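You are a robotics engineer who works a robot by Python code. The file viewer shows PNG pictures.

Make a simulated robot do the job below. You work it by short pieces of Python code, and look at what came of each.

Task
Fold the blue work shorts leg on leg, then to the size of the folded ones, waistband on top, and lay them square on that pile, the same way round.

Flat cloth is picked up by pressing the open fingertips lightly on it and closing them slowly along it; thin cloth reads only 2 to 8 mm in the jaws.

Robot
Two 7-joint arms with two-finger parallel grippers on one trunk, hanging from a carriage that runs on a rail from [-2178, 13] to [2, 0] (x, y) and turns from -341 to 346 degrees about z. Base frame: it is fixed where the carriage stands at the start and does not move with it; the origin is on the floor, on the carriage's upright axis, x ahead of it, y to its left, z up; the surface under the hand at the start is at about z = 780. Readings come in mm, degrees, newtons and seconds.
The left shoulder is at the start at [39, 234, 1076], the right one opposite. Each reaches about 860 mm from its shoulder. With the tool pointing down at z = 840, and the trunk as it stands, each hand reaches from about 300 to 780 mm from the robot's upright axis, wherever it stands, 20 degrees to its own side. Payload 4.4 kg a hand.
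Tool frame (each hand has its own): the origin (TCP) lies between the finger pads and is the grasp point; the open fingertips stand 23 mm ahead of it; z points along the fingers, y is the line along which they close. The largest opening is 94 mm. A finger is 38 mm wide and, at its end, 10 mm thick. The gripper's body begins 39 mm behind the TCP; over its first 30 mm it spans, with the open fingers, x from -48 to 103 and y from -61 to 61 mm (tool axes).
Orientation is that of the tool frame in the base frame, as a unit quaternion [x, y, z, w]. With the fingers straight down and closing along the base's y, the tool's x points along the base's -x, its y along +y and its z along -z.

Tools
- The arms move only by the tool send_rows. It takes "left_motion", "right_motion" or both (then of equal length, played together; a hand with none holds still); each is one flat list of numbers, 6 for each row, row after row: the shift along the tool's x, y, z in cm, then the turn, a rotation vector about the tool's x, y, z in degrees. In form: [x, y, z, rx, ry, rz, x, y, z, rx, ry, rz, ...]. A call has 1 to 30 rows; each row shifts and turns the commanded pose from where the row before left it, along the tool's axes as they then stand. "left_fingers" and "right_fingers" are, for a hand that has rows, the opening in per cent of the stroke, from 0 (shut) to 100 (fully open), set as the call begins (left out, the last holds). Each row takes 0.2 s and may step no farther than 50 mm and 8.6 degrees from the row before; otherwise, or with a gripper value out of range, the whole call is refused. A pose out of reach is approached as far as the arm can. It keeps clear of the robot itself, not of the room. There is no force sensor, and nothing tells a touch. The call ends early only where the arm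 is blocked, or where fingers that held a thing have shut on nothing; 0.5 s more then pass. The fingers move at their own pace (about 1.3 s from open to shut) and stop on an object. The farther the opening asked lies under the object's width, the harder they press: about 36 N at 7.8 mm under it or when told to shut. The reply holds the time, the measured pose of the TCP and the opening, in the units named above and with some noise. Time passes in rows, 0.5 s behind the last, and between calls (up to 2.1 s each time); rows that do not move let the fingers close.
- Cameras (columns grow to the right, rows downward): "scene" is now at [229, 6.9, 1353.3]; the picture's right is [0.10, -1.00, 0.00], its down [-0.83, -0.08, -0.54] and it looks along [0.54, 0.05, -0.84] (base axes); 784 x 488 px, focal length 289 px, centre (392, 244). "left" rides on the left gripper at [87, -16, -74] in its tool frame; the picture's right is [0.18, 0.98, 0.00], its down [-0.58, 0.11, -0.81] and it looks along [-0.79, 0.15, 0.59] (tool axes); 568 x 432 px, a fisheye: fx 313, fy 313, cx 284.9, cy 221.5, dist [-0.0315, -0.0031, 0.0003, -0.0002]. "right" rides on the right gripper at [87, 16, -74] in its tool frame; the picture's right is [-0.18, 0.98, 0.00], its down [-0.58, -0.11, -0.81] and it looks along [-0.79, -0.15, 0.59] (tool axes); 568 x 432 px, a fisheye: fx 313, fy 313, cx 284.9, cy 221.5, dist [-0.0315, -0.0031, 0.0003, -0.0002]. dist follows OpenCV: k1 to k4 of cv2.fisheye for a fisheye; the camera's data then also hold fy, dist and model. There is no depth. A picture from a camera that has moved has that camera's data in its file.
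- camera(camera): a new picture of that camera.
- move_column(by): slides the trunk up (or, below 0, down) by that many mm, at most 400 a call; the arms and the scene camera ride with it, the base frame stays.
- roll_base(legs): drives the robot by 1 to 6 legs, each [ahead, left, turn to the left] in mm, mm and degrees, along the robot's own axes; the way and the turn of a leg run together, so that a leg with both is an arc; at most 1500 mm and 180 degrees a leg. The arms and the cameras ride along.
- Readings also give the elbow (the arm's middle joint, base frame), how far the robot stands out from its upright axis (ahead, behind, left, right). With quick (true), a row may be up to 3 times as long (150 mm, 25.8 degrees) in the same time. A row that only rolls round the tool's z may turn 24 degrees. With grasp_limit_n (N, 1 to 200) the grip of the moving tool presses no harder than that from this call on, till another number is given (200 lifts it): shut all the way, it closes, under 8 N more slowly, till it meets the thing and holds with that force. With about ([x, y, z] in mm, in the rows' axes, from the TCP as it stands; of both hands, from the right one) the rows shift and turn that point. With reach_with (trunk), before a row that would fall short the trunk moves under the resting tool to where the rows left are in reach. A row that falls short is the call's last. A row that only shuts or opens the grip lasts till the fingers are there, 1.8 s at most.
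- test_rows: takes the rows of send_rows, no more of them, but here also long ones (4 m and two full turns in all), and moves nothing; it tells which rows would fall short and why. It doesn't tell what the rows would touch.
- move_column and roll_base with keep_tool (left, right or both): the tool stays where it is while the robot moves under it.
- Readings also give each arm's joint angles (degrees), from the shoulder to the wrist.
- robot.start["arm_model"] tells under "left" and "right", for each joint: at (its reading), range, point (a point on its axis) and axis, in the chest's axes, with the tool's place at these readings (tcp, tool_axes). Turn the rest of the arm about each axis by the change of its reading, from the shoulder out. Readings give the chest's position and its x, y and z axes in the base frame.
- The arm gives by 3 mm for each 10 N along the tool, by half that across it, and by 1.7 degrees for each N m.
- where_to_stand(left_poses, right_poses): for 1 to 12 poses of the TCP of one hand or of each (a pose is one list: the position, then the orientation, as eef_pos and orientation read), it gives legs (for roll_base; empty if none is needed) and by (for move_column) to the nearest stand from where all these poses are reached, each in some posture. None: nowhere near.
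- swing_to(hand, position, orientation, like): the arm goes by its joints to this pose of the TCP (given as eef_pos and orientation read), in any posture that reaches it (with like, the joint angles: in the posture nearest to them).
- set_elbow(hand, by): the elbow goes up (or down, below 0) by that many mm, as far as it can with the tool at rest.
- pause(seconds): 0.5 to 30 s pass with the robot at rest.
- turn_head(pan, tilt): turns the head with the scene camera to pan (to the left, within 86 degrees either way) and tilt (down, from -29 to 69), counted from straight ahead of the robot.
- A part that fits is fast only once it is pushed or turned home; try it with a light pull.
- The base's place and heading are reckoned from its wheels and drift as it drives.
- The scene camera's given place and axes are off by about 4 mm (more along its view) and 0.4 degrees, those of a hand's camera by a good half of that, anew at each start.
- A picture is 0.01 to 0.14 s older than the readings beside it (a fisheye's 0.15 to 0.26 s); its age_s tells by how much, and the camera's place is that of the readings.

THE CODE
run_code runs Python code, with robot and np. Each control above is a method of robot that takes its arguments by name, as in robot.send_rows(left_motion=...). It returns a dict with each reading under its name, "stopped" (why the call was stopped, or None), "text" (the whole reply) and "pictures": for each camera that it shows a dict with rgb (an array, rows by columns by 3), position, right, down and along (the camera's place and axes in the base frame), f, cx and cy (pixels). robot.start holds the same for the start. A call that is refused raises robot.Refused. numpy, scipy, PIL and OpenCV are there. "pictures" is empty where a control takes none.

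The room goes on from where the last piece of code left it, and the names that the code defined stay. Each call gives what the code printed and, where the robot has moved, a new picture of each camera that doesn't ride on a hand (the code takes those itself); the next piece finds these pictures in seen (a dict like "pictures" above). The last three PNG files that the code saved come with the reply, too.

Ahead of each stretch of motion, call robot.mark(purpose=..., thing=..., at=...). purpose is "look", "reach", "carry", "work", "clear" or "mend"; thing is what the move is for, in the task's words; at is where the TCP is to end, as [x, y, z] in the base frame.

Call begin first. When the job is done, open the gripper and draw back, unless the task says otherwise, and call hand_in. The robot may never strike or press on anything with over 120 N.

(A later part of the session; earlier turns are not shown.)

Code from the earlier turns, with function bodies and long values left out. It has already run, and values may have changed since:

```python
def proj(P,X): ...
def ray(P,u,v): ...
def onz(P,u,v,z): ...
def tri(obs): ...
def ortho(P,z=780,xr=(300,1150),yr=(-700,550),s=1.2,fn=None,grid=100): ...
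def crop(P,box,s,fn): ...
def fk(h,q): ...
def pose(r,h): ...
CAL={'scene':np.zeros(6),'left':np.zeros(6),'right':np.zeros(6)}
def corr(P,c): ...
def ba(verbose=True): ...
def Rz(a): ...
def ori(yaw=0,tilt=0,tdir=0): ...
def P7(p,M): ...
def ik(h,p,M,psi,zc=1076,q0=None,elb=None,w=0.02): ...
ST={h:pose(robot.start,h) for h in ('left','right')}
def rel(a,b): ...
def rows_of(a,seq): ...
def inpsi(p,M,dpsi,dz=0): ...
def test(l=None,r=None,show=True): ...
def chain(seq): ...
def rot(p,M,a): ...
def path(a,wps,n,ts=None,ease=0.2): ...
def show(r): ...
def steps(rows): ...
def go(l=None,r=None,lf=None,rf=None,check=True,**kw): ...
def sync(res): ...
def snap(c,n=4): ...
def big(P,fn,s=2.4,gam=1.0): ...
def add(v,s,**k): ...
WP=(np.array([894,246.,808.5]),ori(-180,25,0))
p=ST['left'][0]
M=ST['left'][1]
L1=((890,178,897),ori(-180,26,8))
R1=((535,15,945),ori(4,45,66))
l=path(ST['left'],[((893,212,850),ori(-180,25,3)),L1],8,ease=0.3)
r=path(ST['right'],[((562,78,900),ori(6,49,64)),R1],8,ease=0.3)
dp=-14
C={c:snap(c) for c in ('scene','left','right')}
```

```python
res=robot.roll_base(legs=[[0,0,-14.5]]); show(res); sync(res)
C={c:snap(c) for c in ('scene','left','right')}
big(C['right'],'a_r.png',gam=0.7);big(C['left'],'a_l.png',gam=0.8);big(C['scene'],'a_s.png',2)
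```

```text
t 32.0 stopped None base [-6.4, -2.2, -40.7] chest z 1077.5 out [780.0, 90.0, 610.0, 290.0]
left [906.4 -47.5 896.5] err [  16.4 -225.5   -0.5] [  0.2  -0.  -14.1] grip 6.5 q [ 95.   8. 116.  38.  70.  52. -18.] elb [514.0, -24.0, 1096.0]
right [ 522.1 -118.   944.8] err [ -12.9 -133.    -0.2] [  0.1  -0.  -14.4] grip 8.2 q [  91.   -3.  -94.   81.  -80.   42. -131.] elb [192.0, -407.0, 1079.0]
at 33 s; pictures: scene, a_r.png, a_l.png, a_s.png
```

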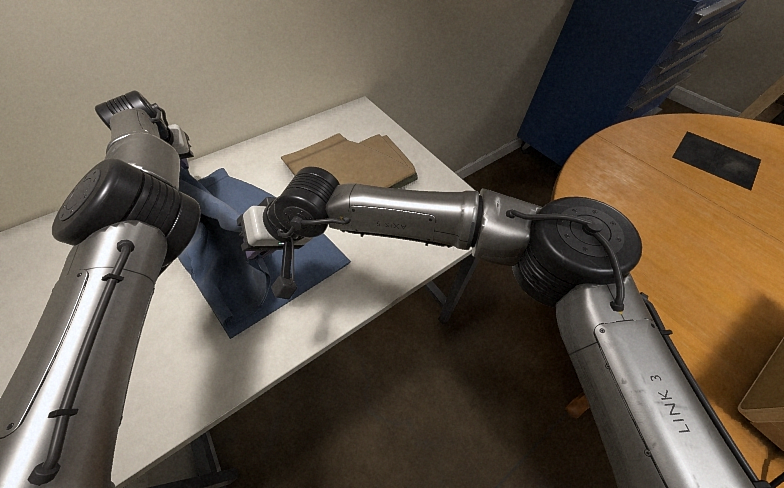

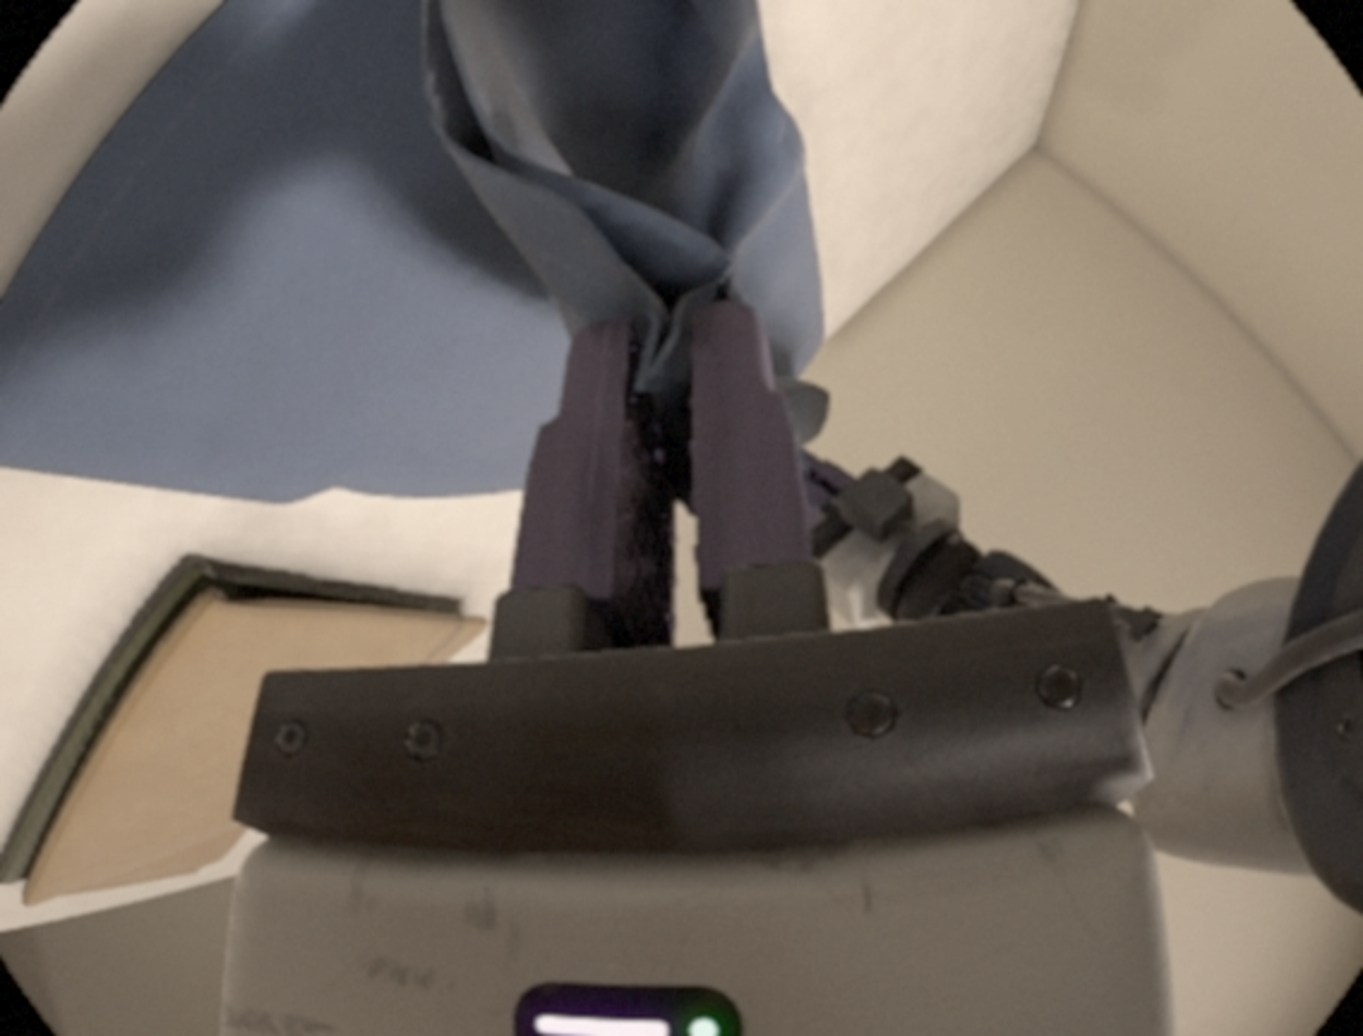

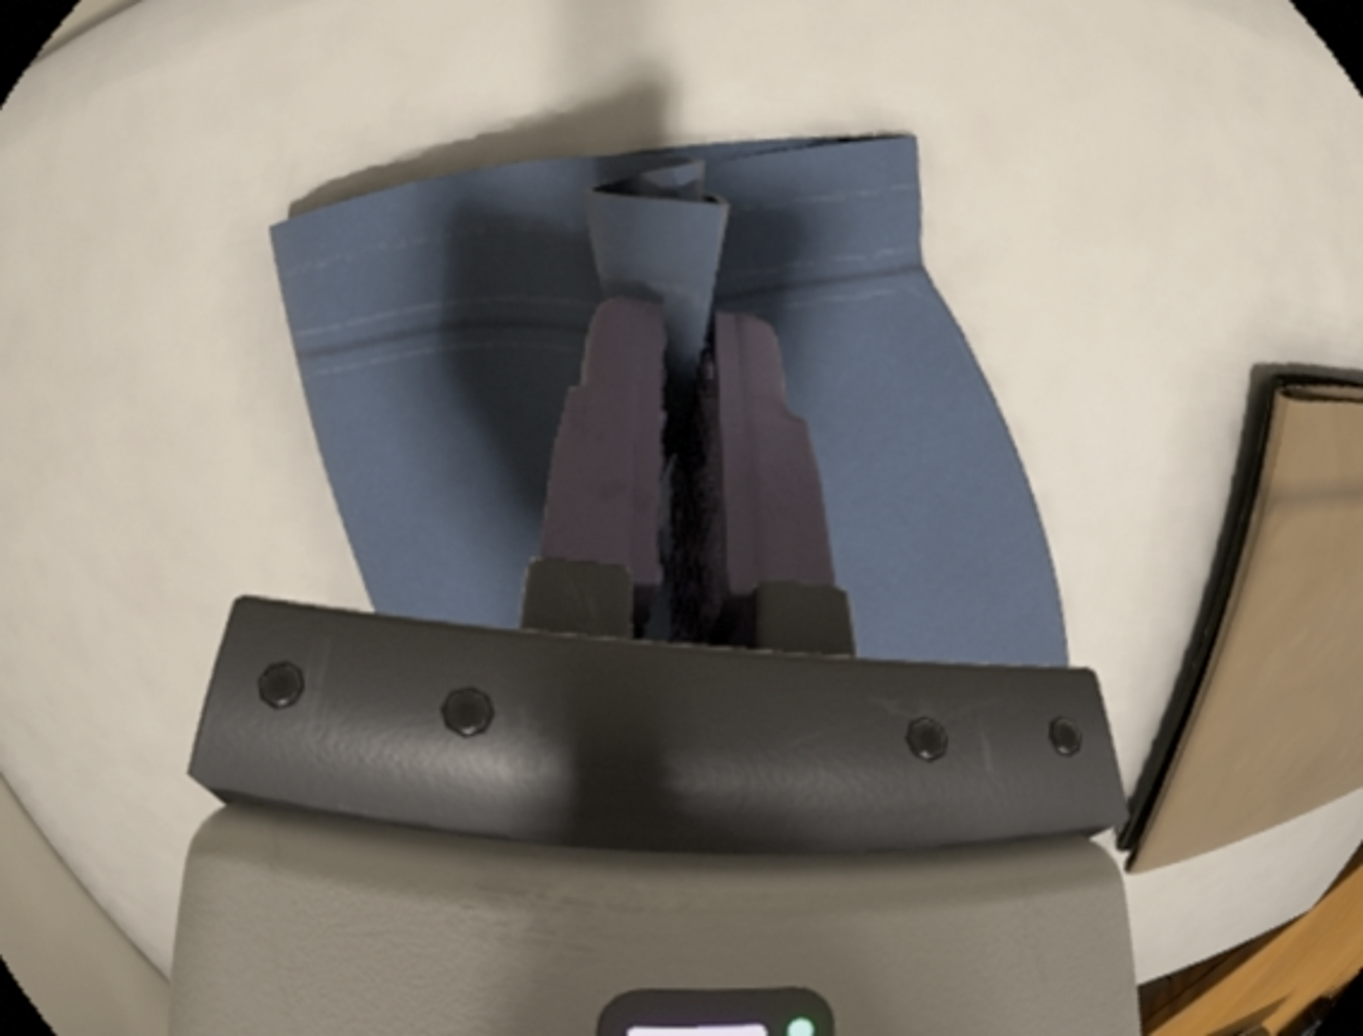

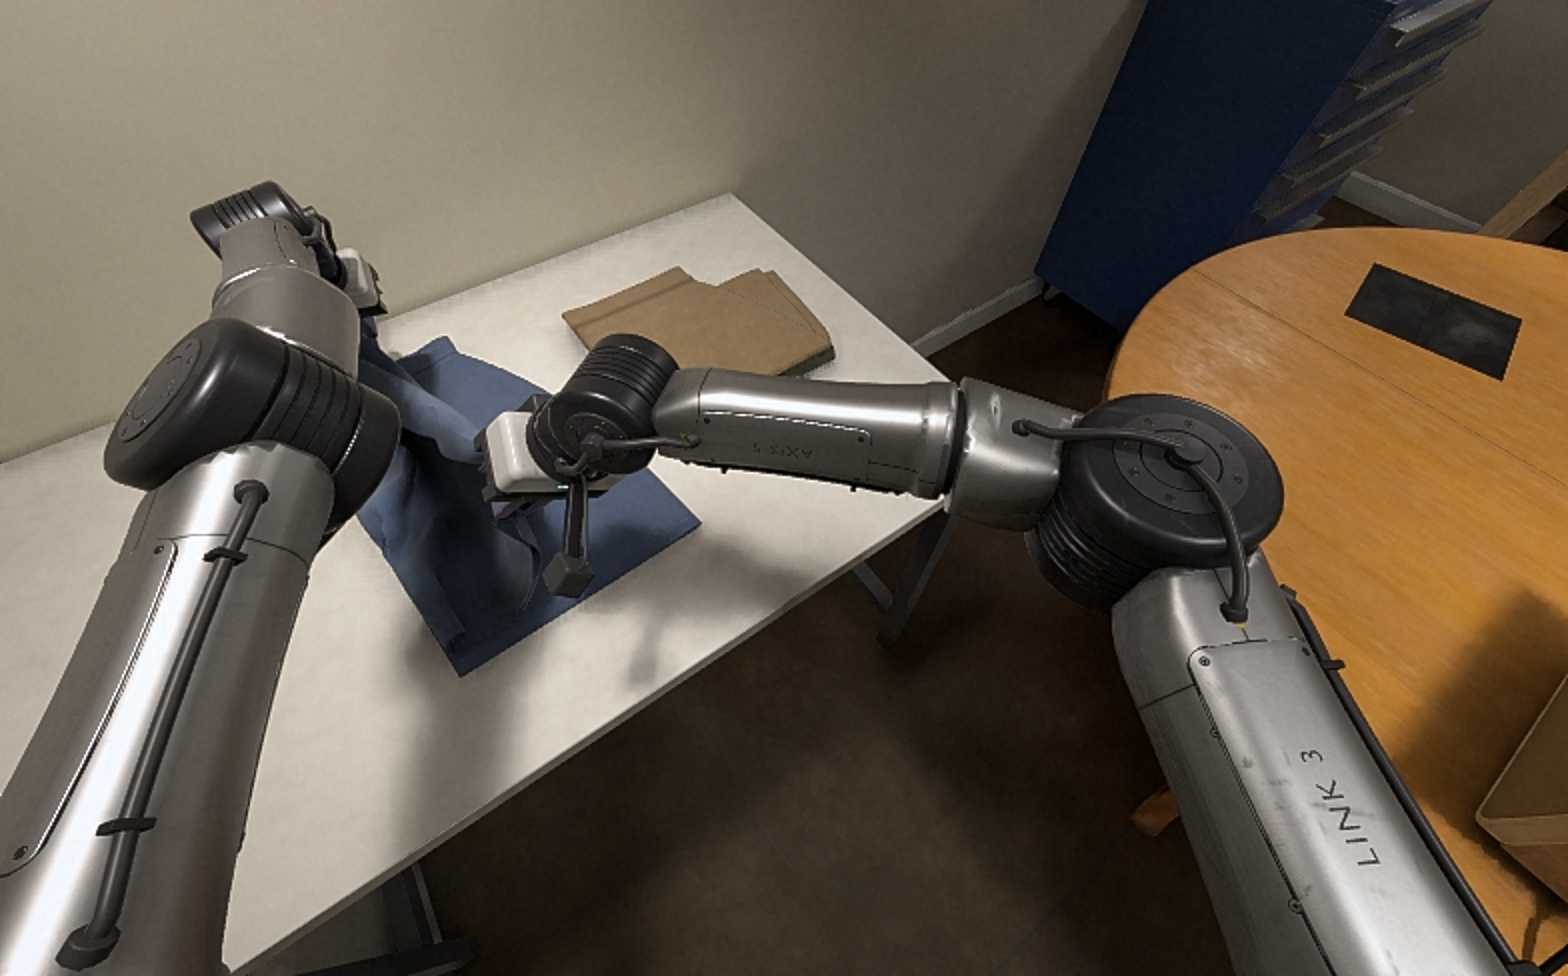

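```python
ortho(corr(C['left'],CAL['left']),z=783,xr=(750,1050),yr=(-350,150),s=2.6,fn='o_l.png',grid=50)
ortho(corr(C['scene'],CAL['scene']),z=783,xr=(420,1000),yr=(-350,200),s=2,fn='o_s.png',grid=50)
Q=dict(C['scene']); Q['rgb']=(255*(Q['rgb']/255.)**0.6).astype(np.uint8); crop(Q,(165,150,365,350),6,'c1.png')
```

```text
at 33 s; pictures: o_l.png, o_s.png, c1.png
```

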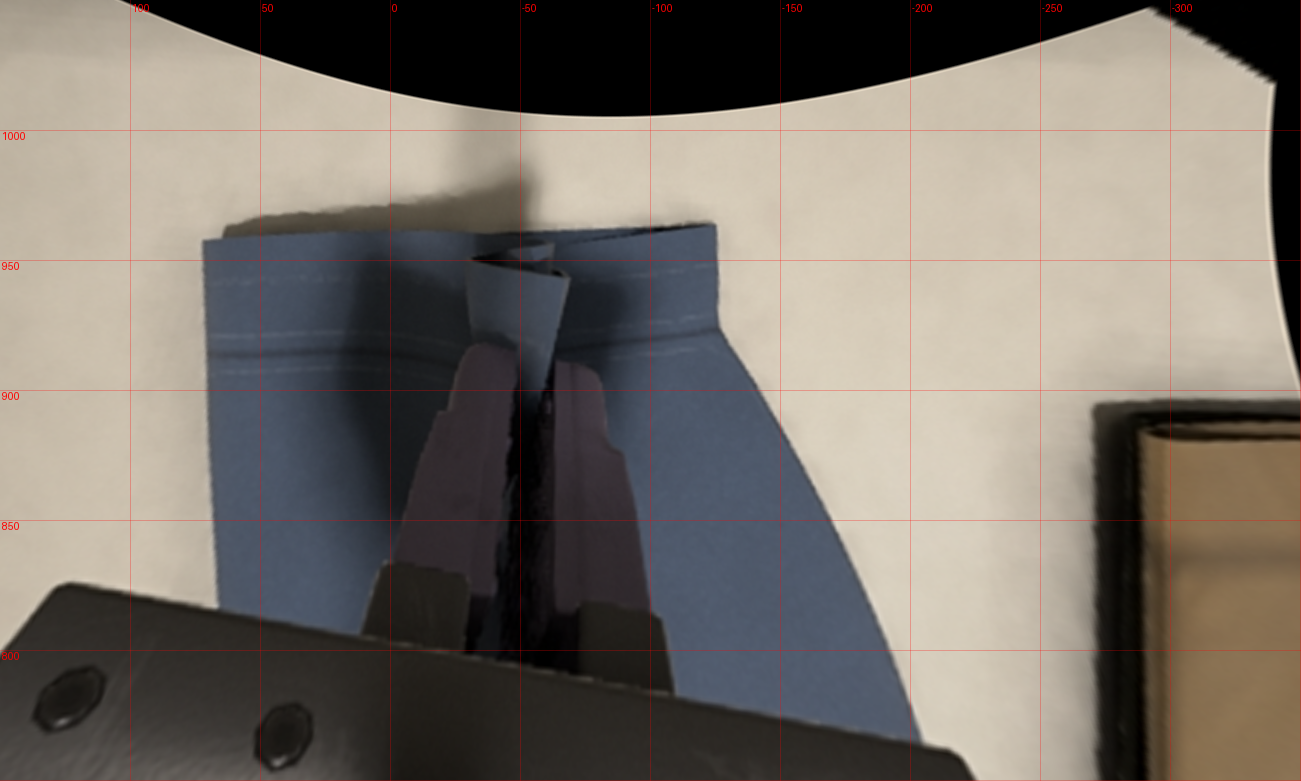

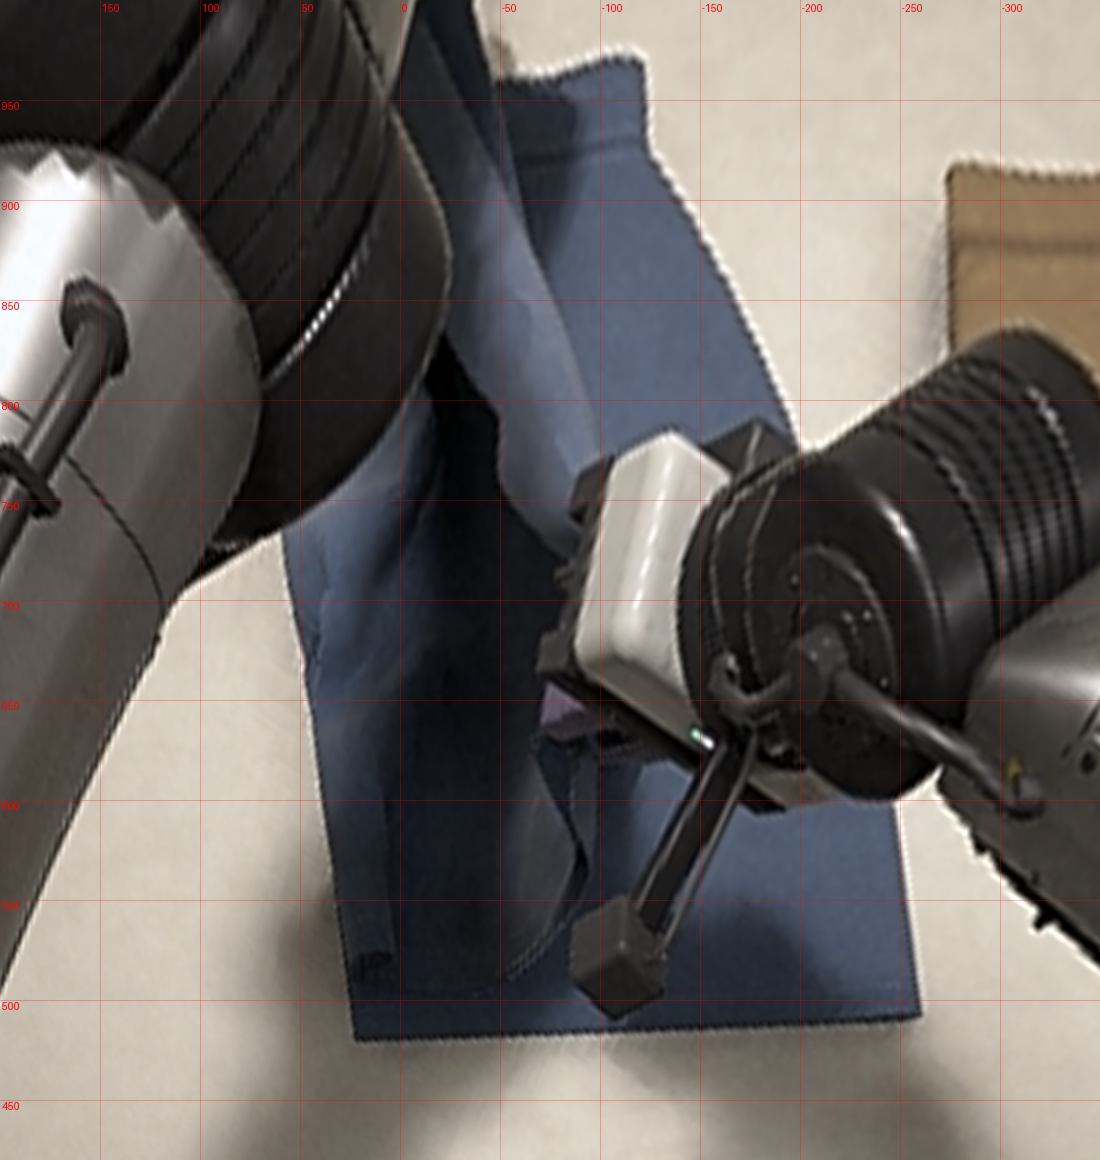

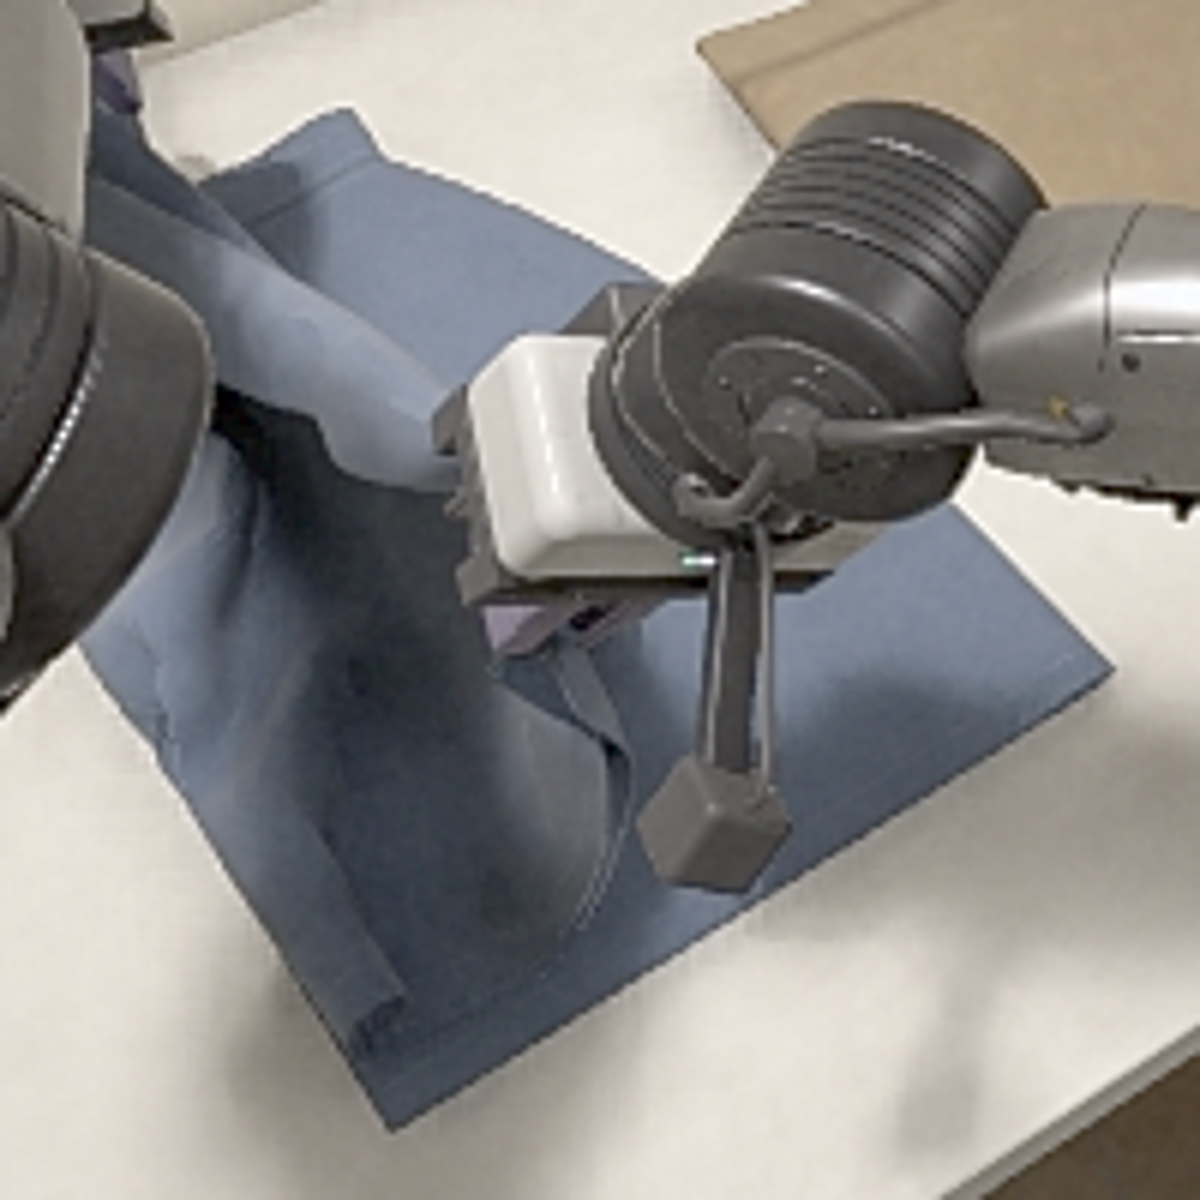

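```python
LF=((906,-77,822),ori(-176,31,4)); RF=((507,-218,819),ori(1,42,78))
l=path(ST['left'],[((906,-68,860),ori(-184,29,0)),LF],11,ease=0.35)
r=path(ST['right'],[((505,-180,890),ori(-4,44,68)),RF],11,ease=0.35)
print([round(np.linalg.norm(a[0]-b[0])) for a,b in zip(l,r)])
res=go(l,r)
C={c:snap(c) for c in ('scene','left','right')}
big(C['right'],'a_r.png',gam=0.7);big(C['left'],'a_l.png',gam=0.8)
Q=dict(C['scene']); Q['rgb']=(255*(Q['rgb']/255.)**0.6).astype(np.uint8); crop(Q,(145,130,385,350),5.5,'c1.png')
```

```text
[396, 400, 406, 412, 416, 418, 420, 422, 423, 423, 423]
t 35.5 stopped None base [-6.4, -2.1, -40.7] chest z 1077.5 out [770.0, 90.0, 600.0, 290.0]
left [905.4 -77.7 822.9] err [-0.6 -0.7  0.9] [-0.3  0.2 -0.4] grip 6.6 q [ 85.   7. 110.  31.  70.  45.  10.] elb [508.0, -30.0, 1035.0]
right [ 507.1 -218.1  819.3] err [ 0.1 -0.1  0.3] [-0.1 -0.1 -0.2] grip 8.2 q [  75.   -0.  -89.   61.  -65.   63. -171.] elb [172.0, -414.0, 981.0]
at 35 s; pictures: scene, a_r.png, a_l.png, c1.png
```

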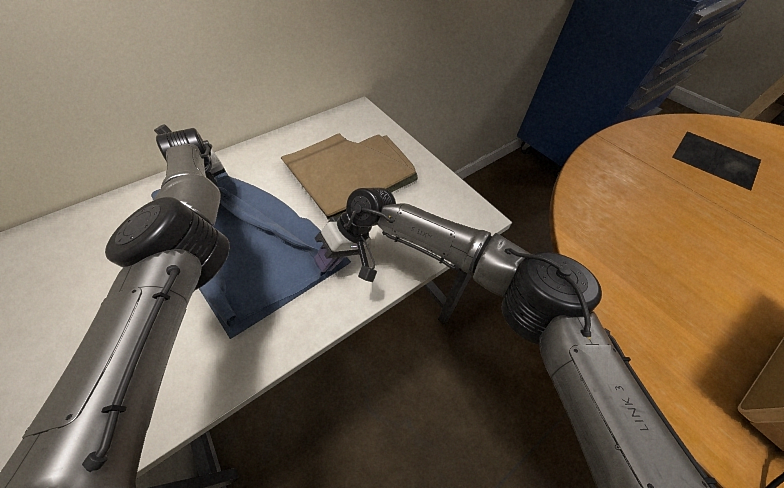

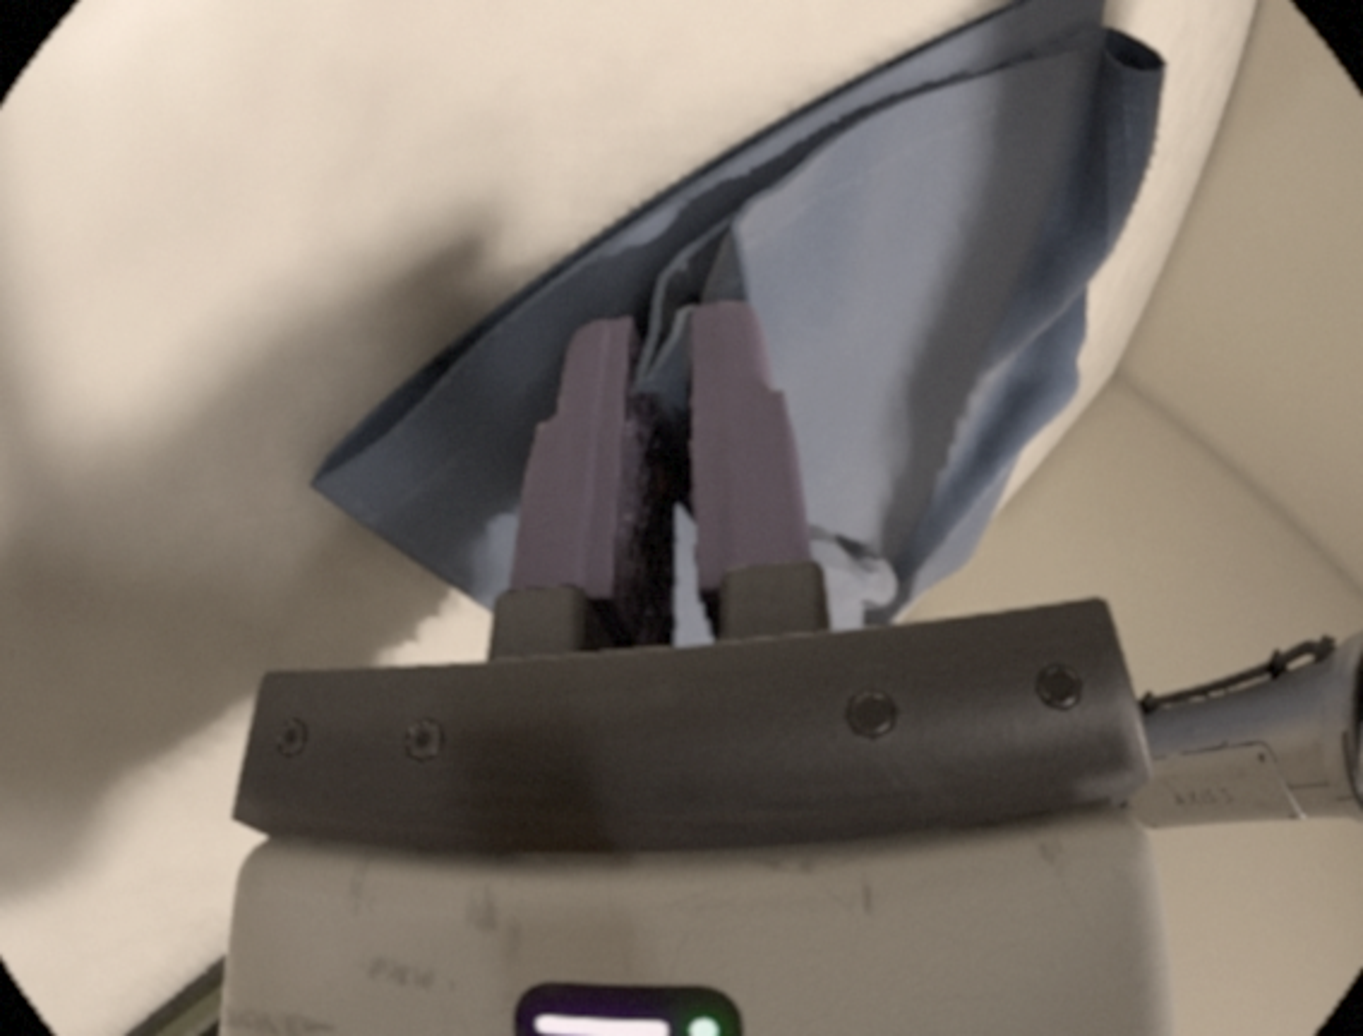

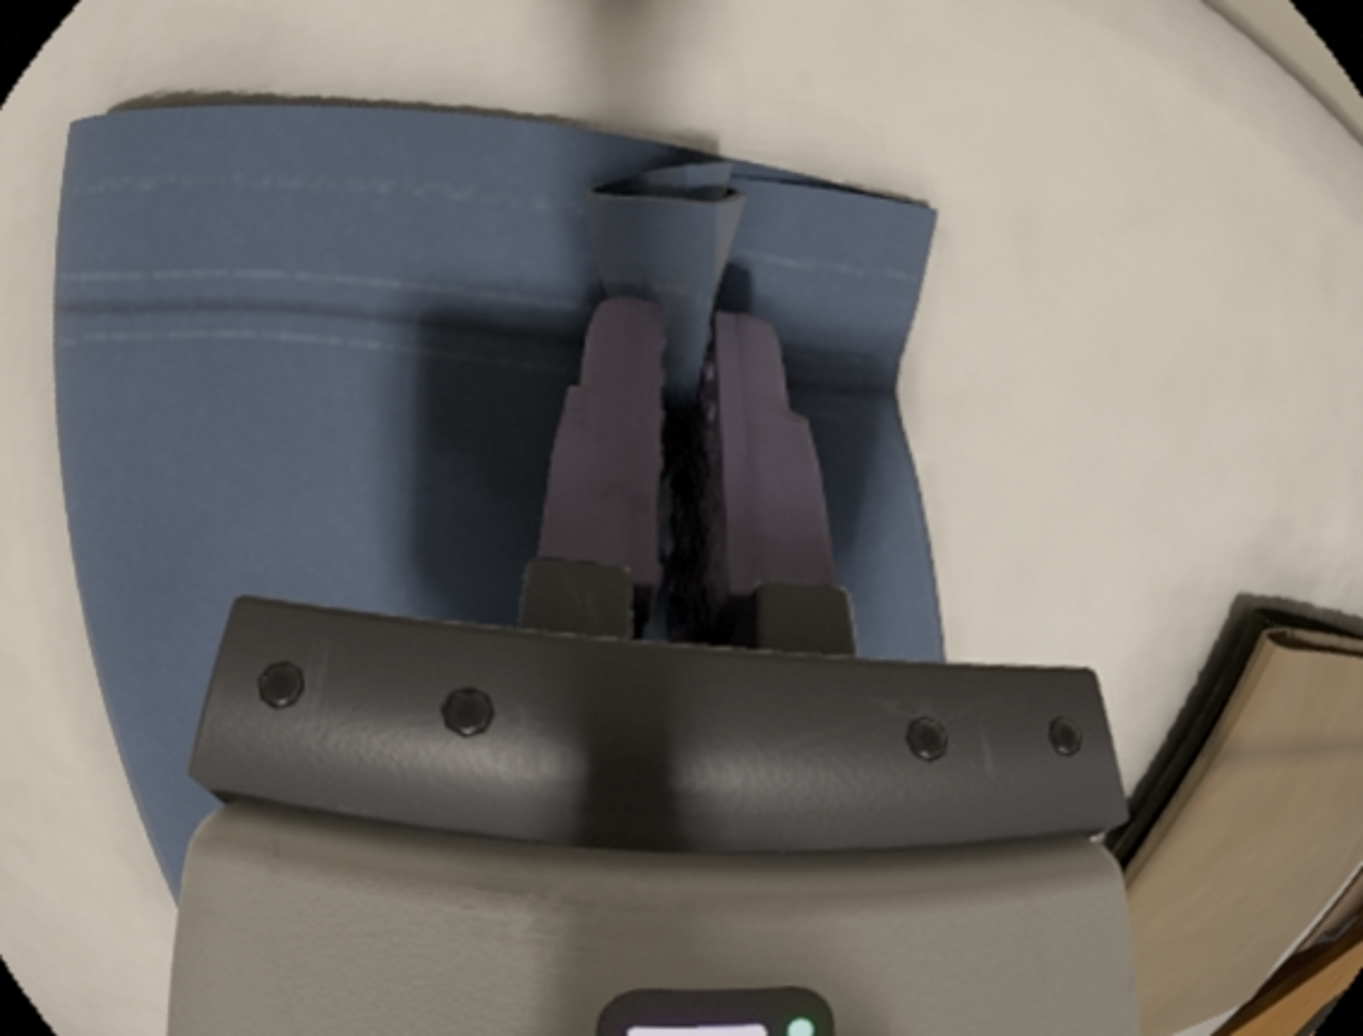

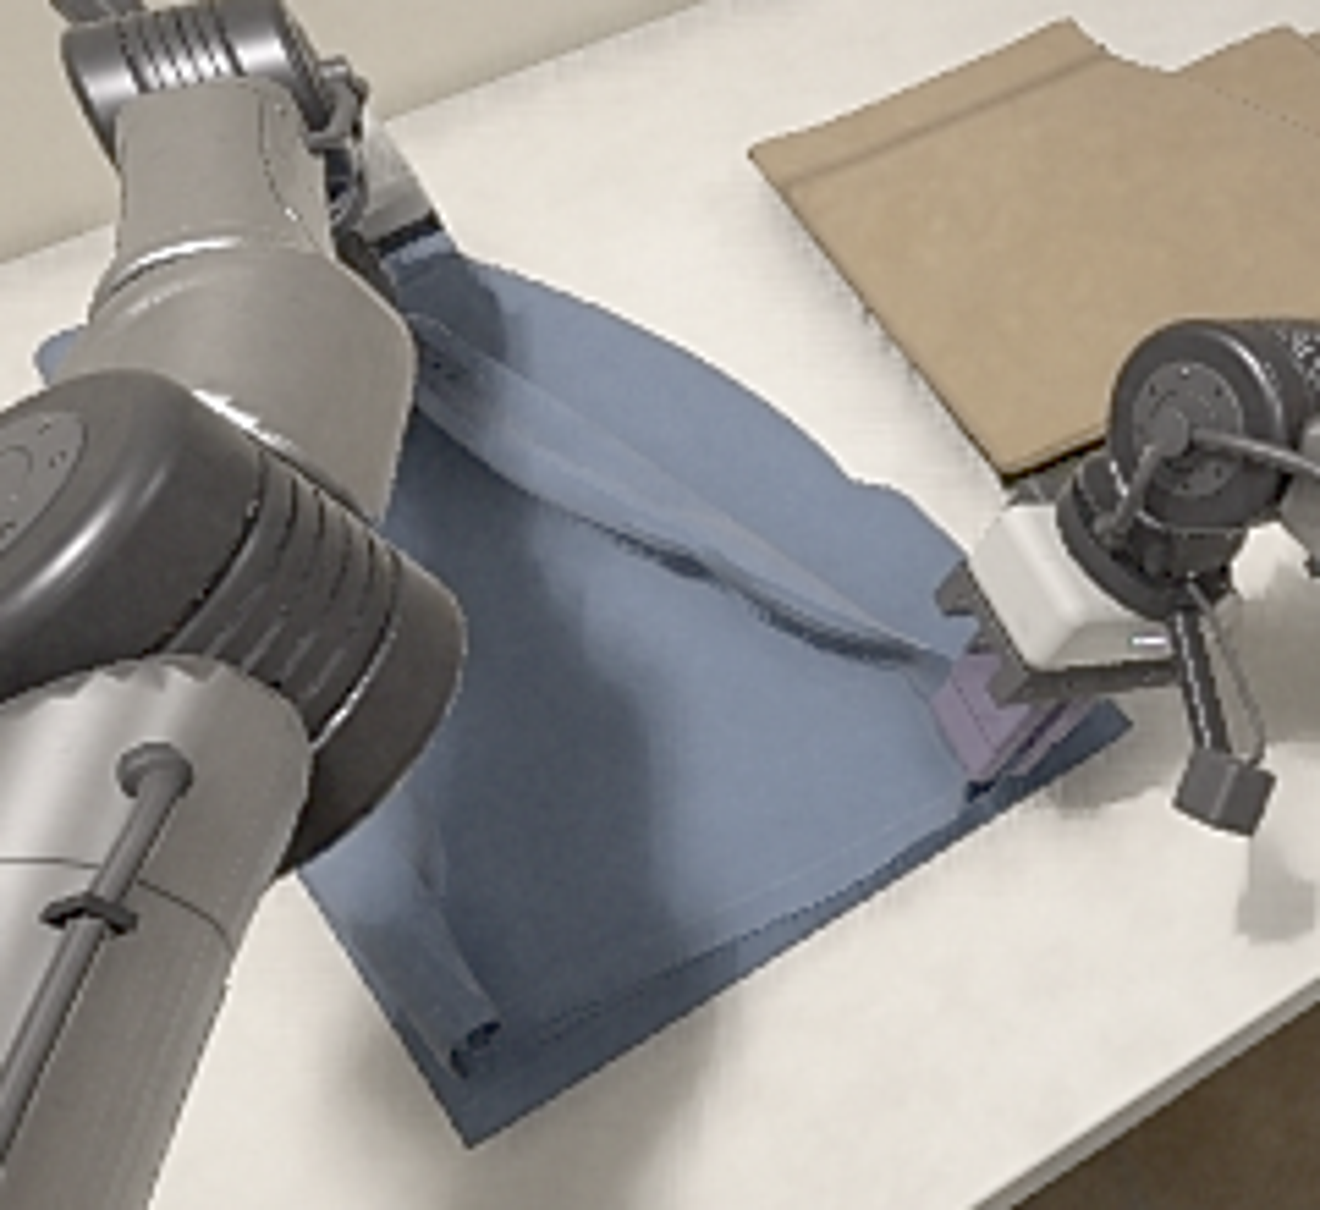

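```python
robot.mark(purpose='clear',thing='outer edge of the blue work shorts',at=[860,-130,930])
l=path(ST['left'],[((904,-92,824),ori(-176,33,0)),((898,-128,829),ori(-176,36,-6)),((886,-146,860),ori(-174,34,-8)),((850,-130,935),ori(-168,28,-8))],14,ts=[3,6.5,9.5,14],ease=0)
r=path(ST['right'],[((507,-228,823),ori(-3,33,78)),((506,-266,825),ori(-10,16,75)),((510,-290,855),ori(-18,8,70)),((540,-290,940),ori(-35,0,70))],14,ts=[3,6.5,9.5,14],ease=0)
print(steps(rows_of(ST['left'],l)),steps(rows_of(ST['right'],r)))
res=go(l,r,lf=42,rf=36)
C={c:snap(c) for c in ('scene','left','right')}
big(C['right'],'a_r.png',gam=0.7);big(C['left'],'a_l.png',gam=0.8)
Q=dict(C['scene']); Q['rgb']=(255*(Q['rgb']/255.)**0.6).astype(np.uint8); crop(Q,(145,130,385,350),5.5,'c1.png')
```

```text
(np.float64(23.326272239384224), np.float64(1.9759778930954732)) (np.float64(24.994835834544343), np.float64(5.54303770944177))
t 38.9 stopped None base [-6.4, -2.1, -40.7] chest z 1076.0 out [770.0, 90.0, 540.0, 300.0]
left [ 849.6 -131.   935.3] err [-0.4 -1.   0.3] [-0.1  0.3  0.1] grip 39.6 q [100.  -7. 114.  54.  74.  51.   7.] elb [453.0, -103.0, 1132.0]
right [ 539.6 -290.5  940. ] err [-0.4 -0.5 -0. ] [ 0.1  0.2 -0. ] grip 34.2 q [  99.  -13. -104.   45.  -72.   85. -129.] elb [219.0, -348.9, 1122.9]
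at 39 s; pictures: scene, a_r.png, a_l.png, c1.png
```

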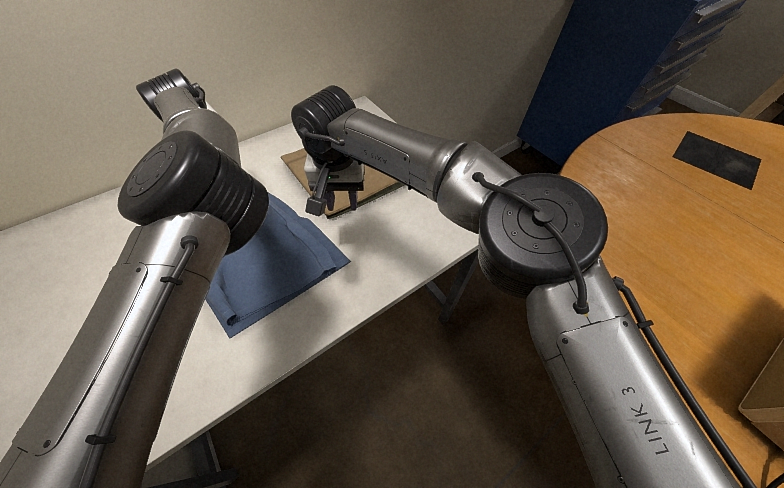

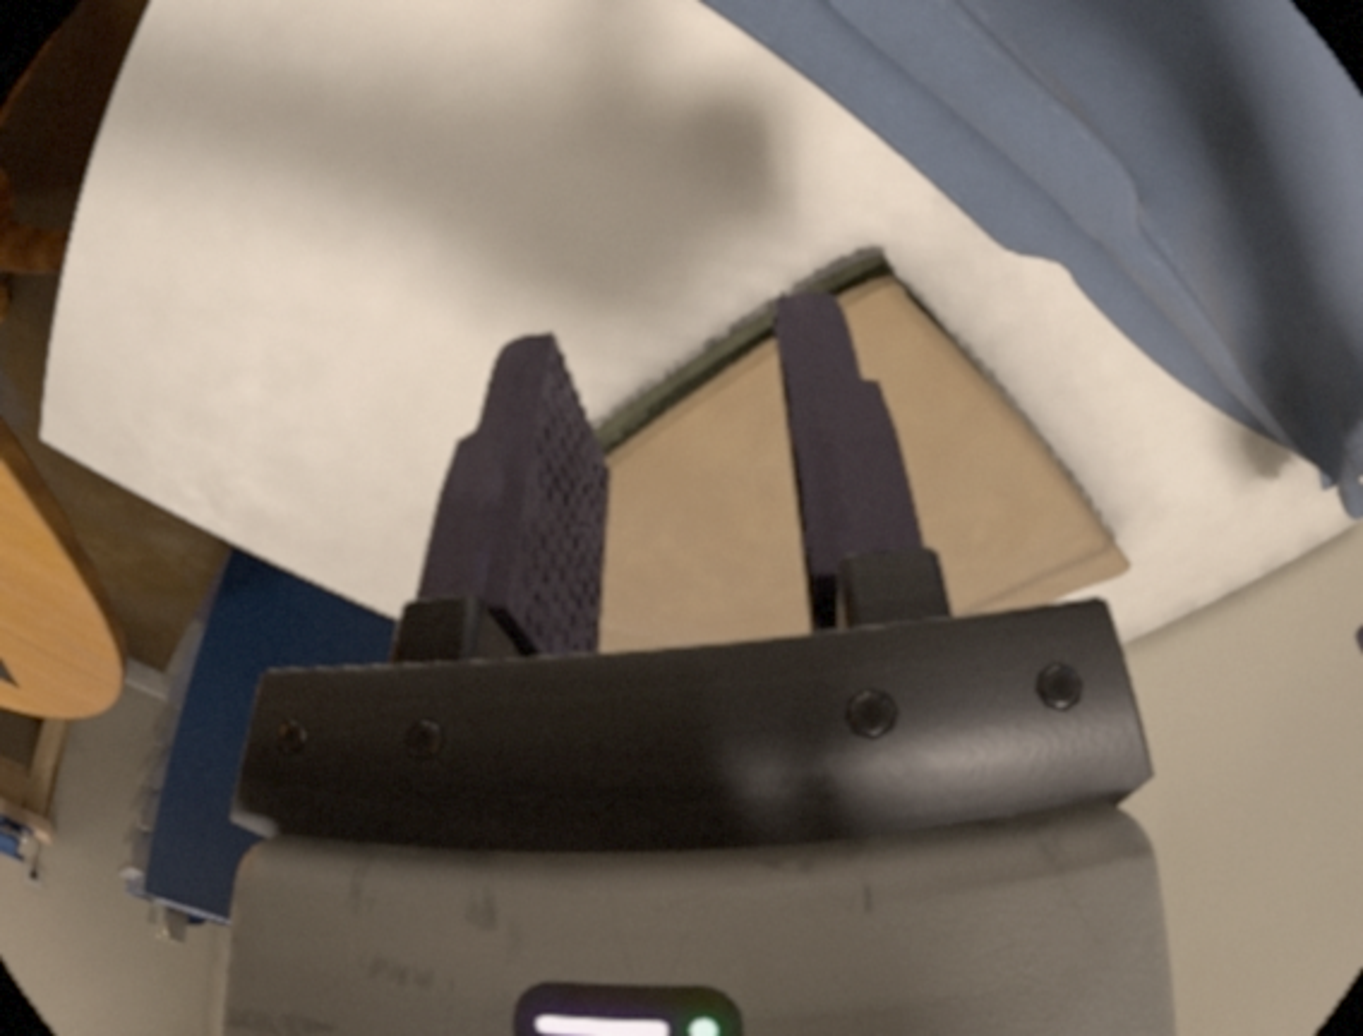

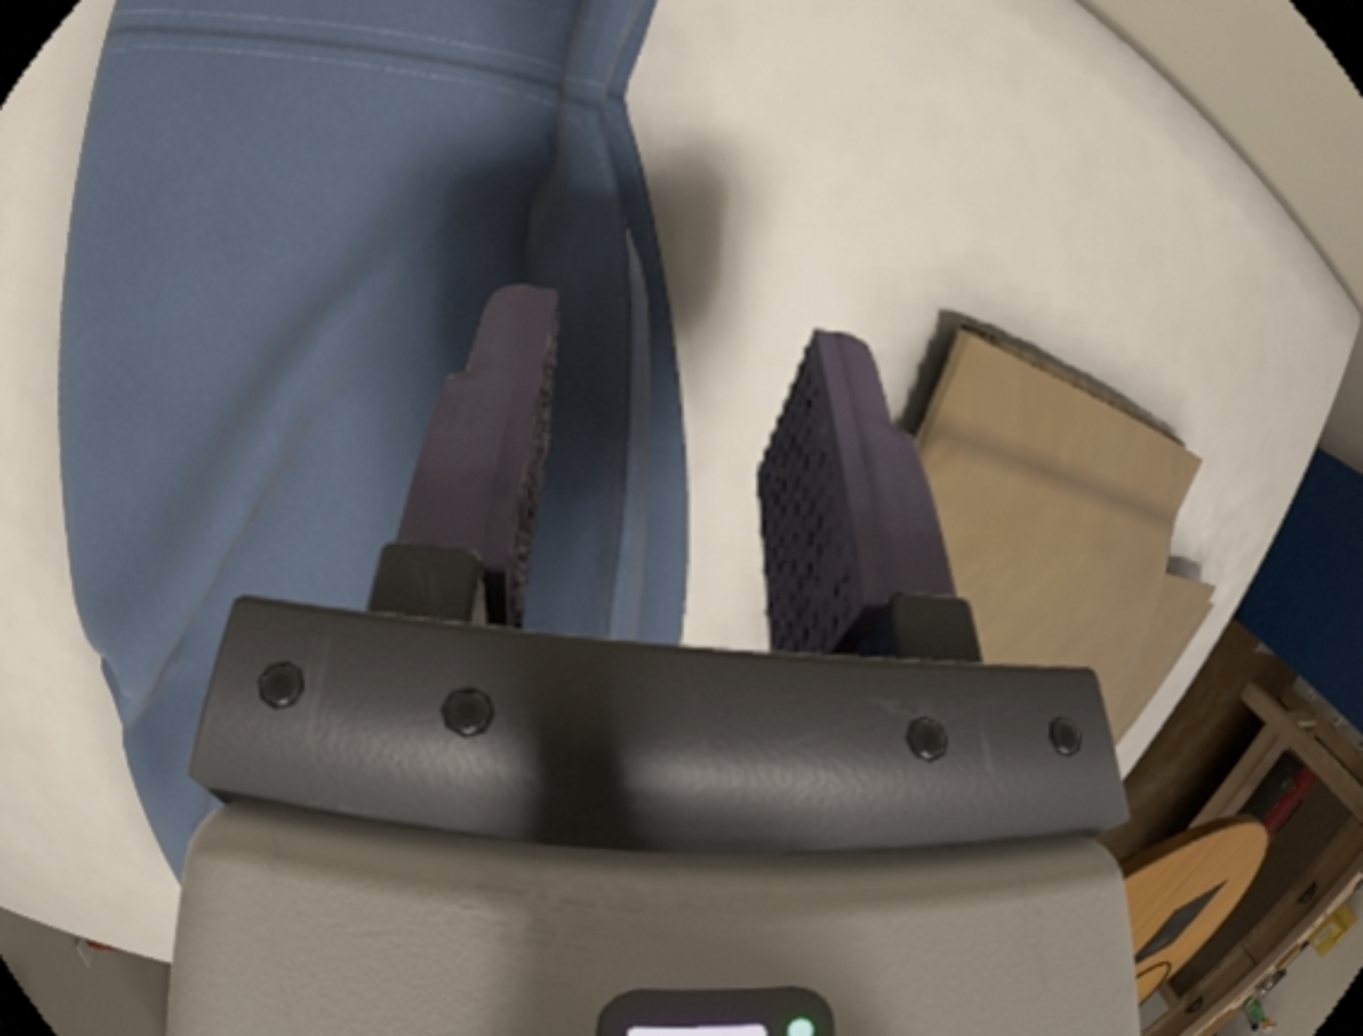

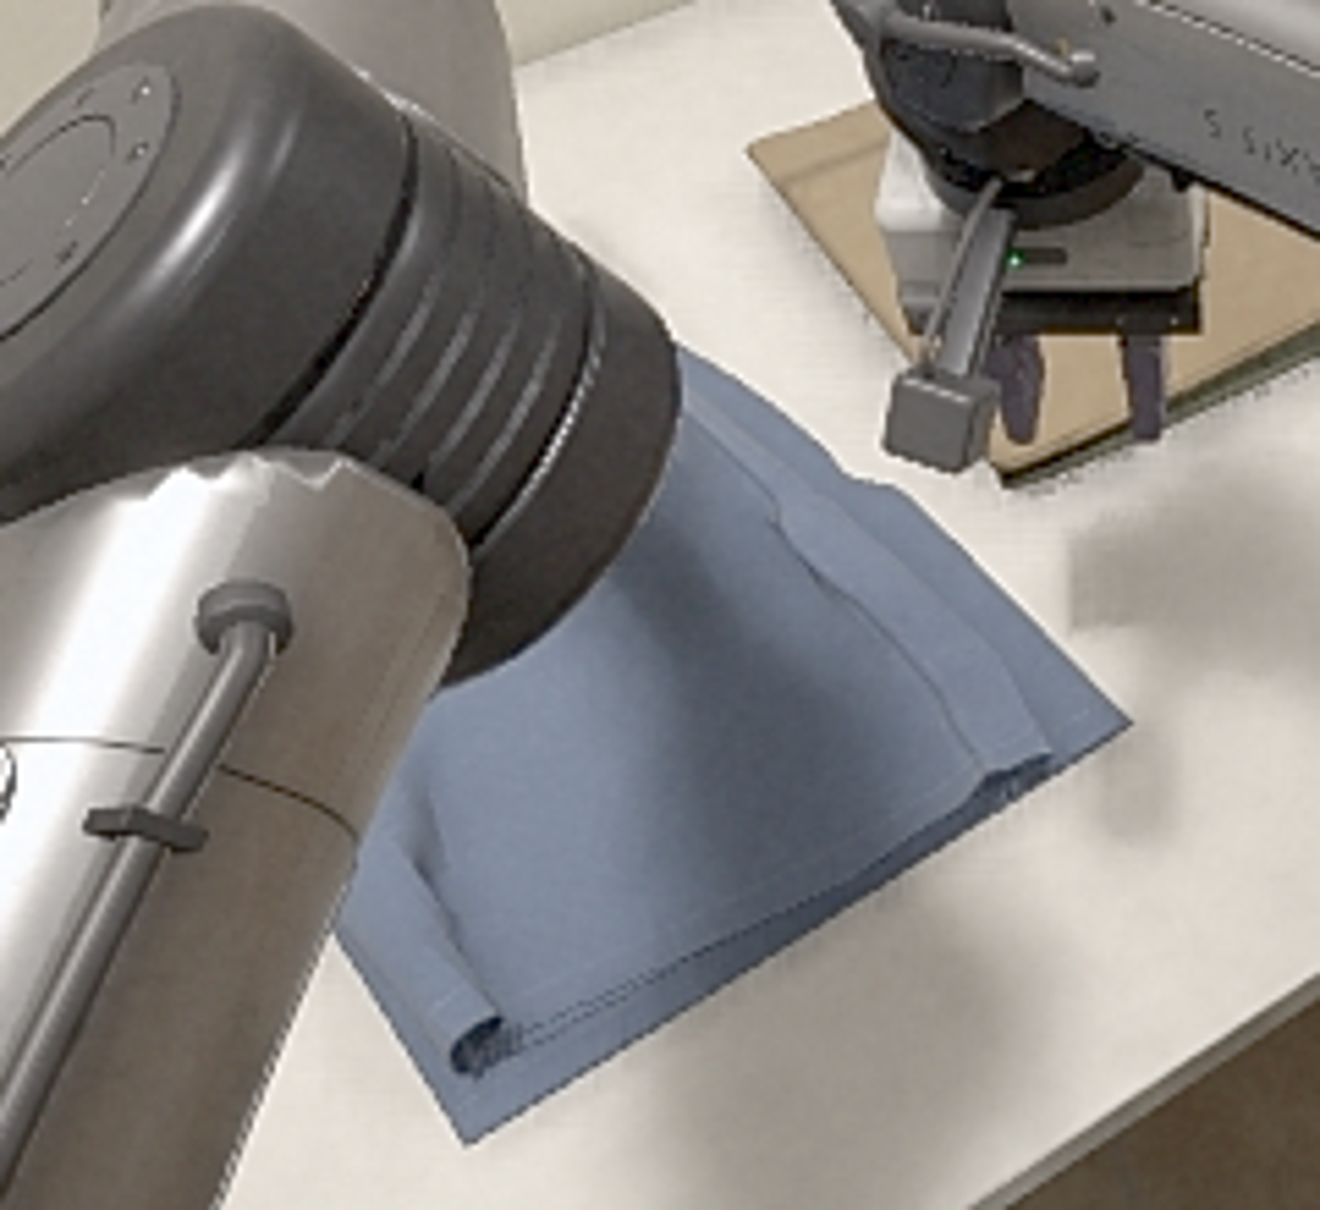

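```python
def g(P,gam=0.65):
    Q=dict(P); Q['rgb']=(255*(P['rgb']/255.)**gam).astype(np.uint8); return Q
C={c:snap(c,8) for c in ('scene','left','right')}
for c in C: ortho(g(corr(C[c],CAL[c])),z=787,xr=(440,1000),yr=(-330,130),s=2.2,fn='o_%s.png'%c,grid=50)
```

```text
at 39 s; pictures: o_scene.png, o_left.png, o_right.png
```

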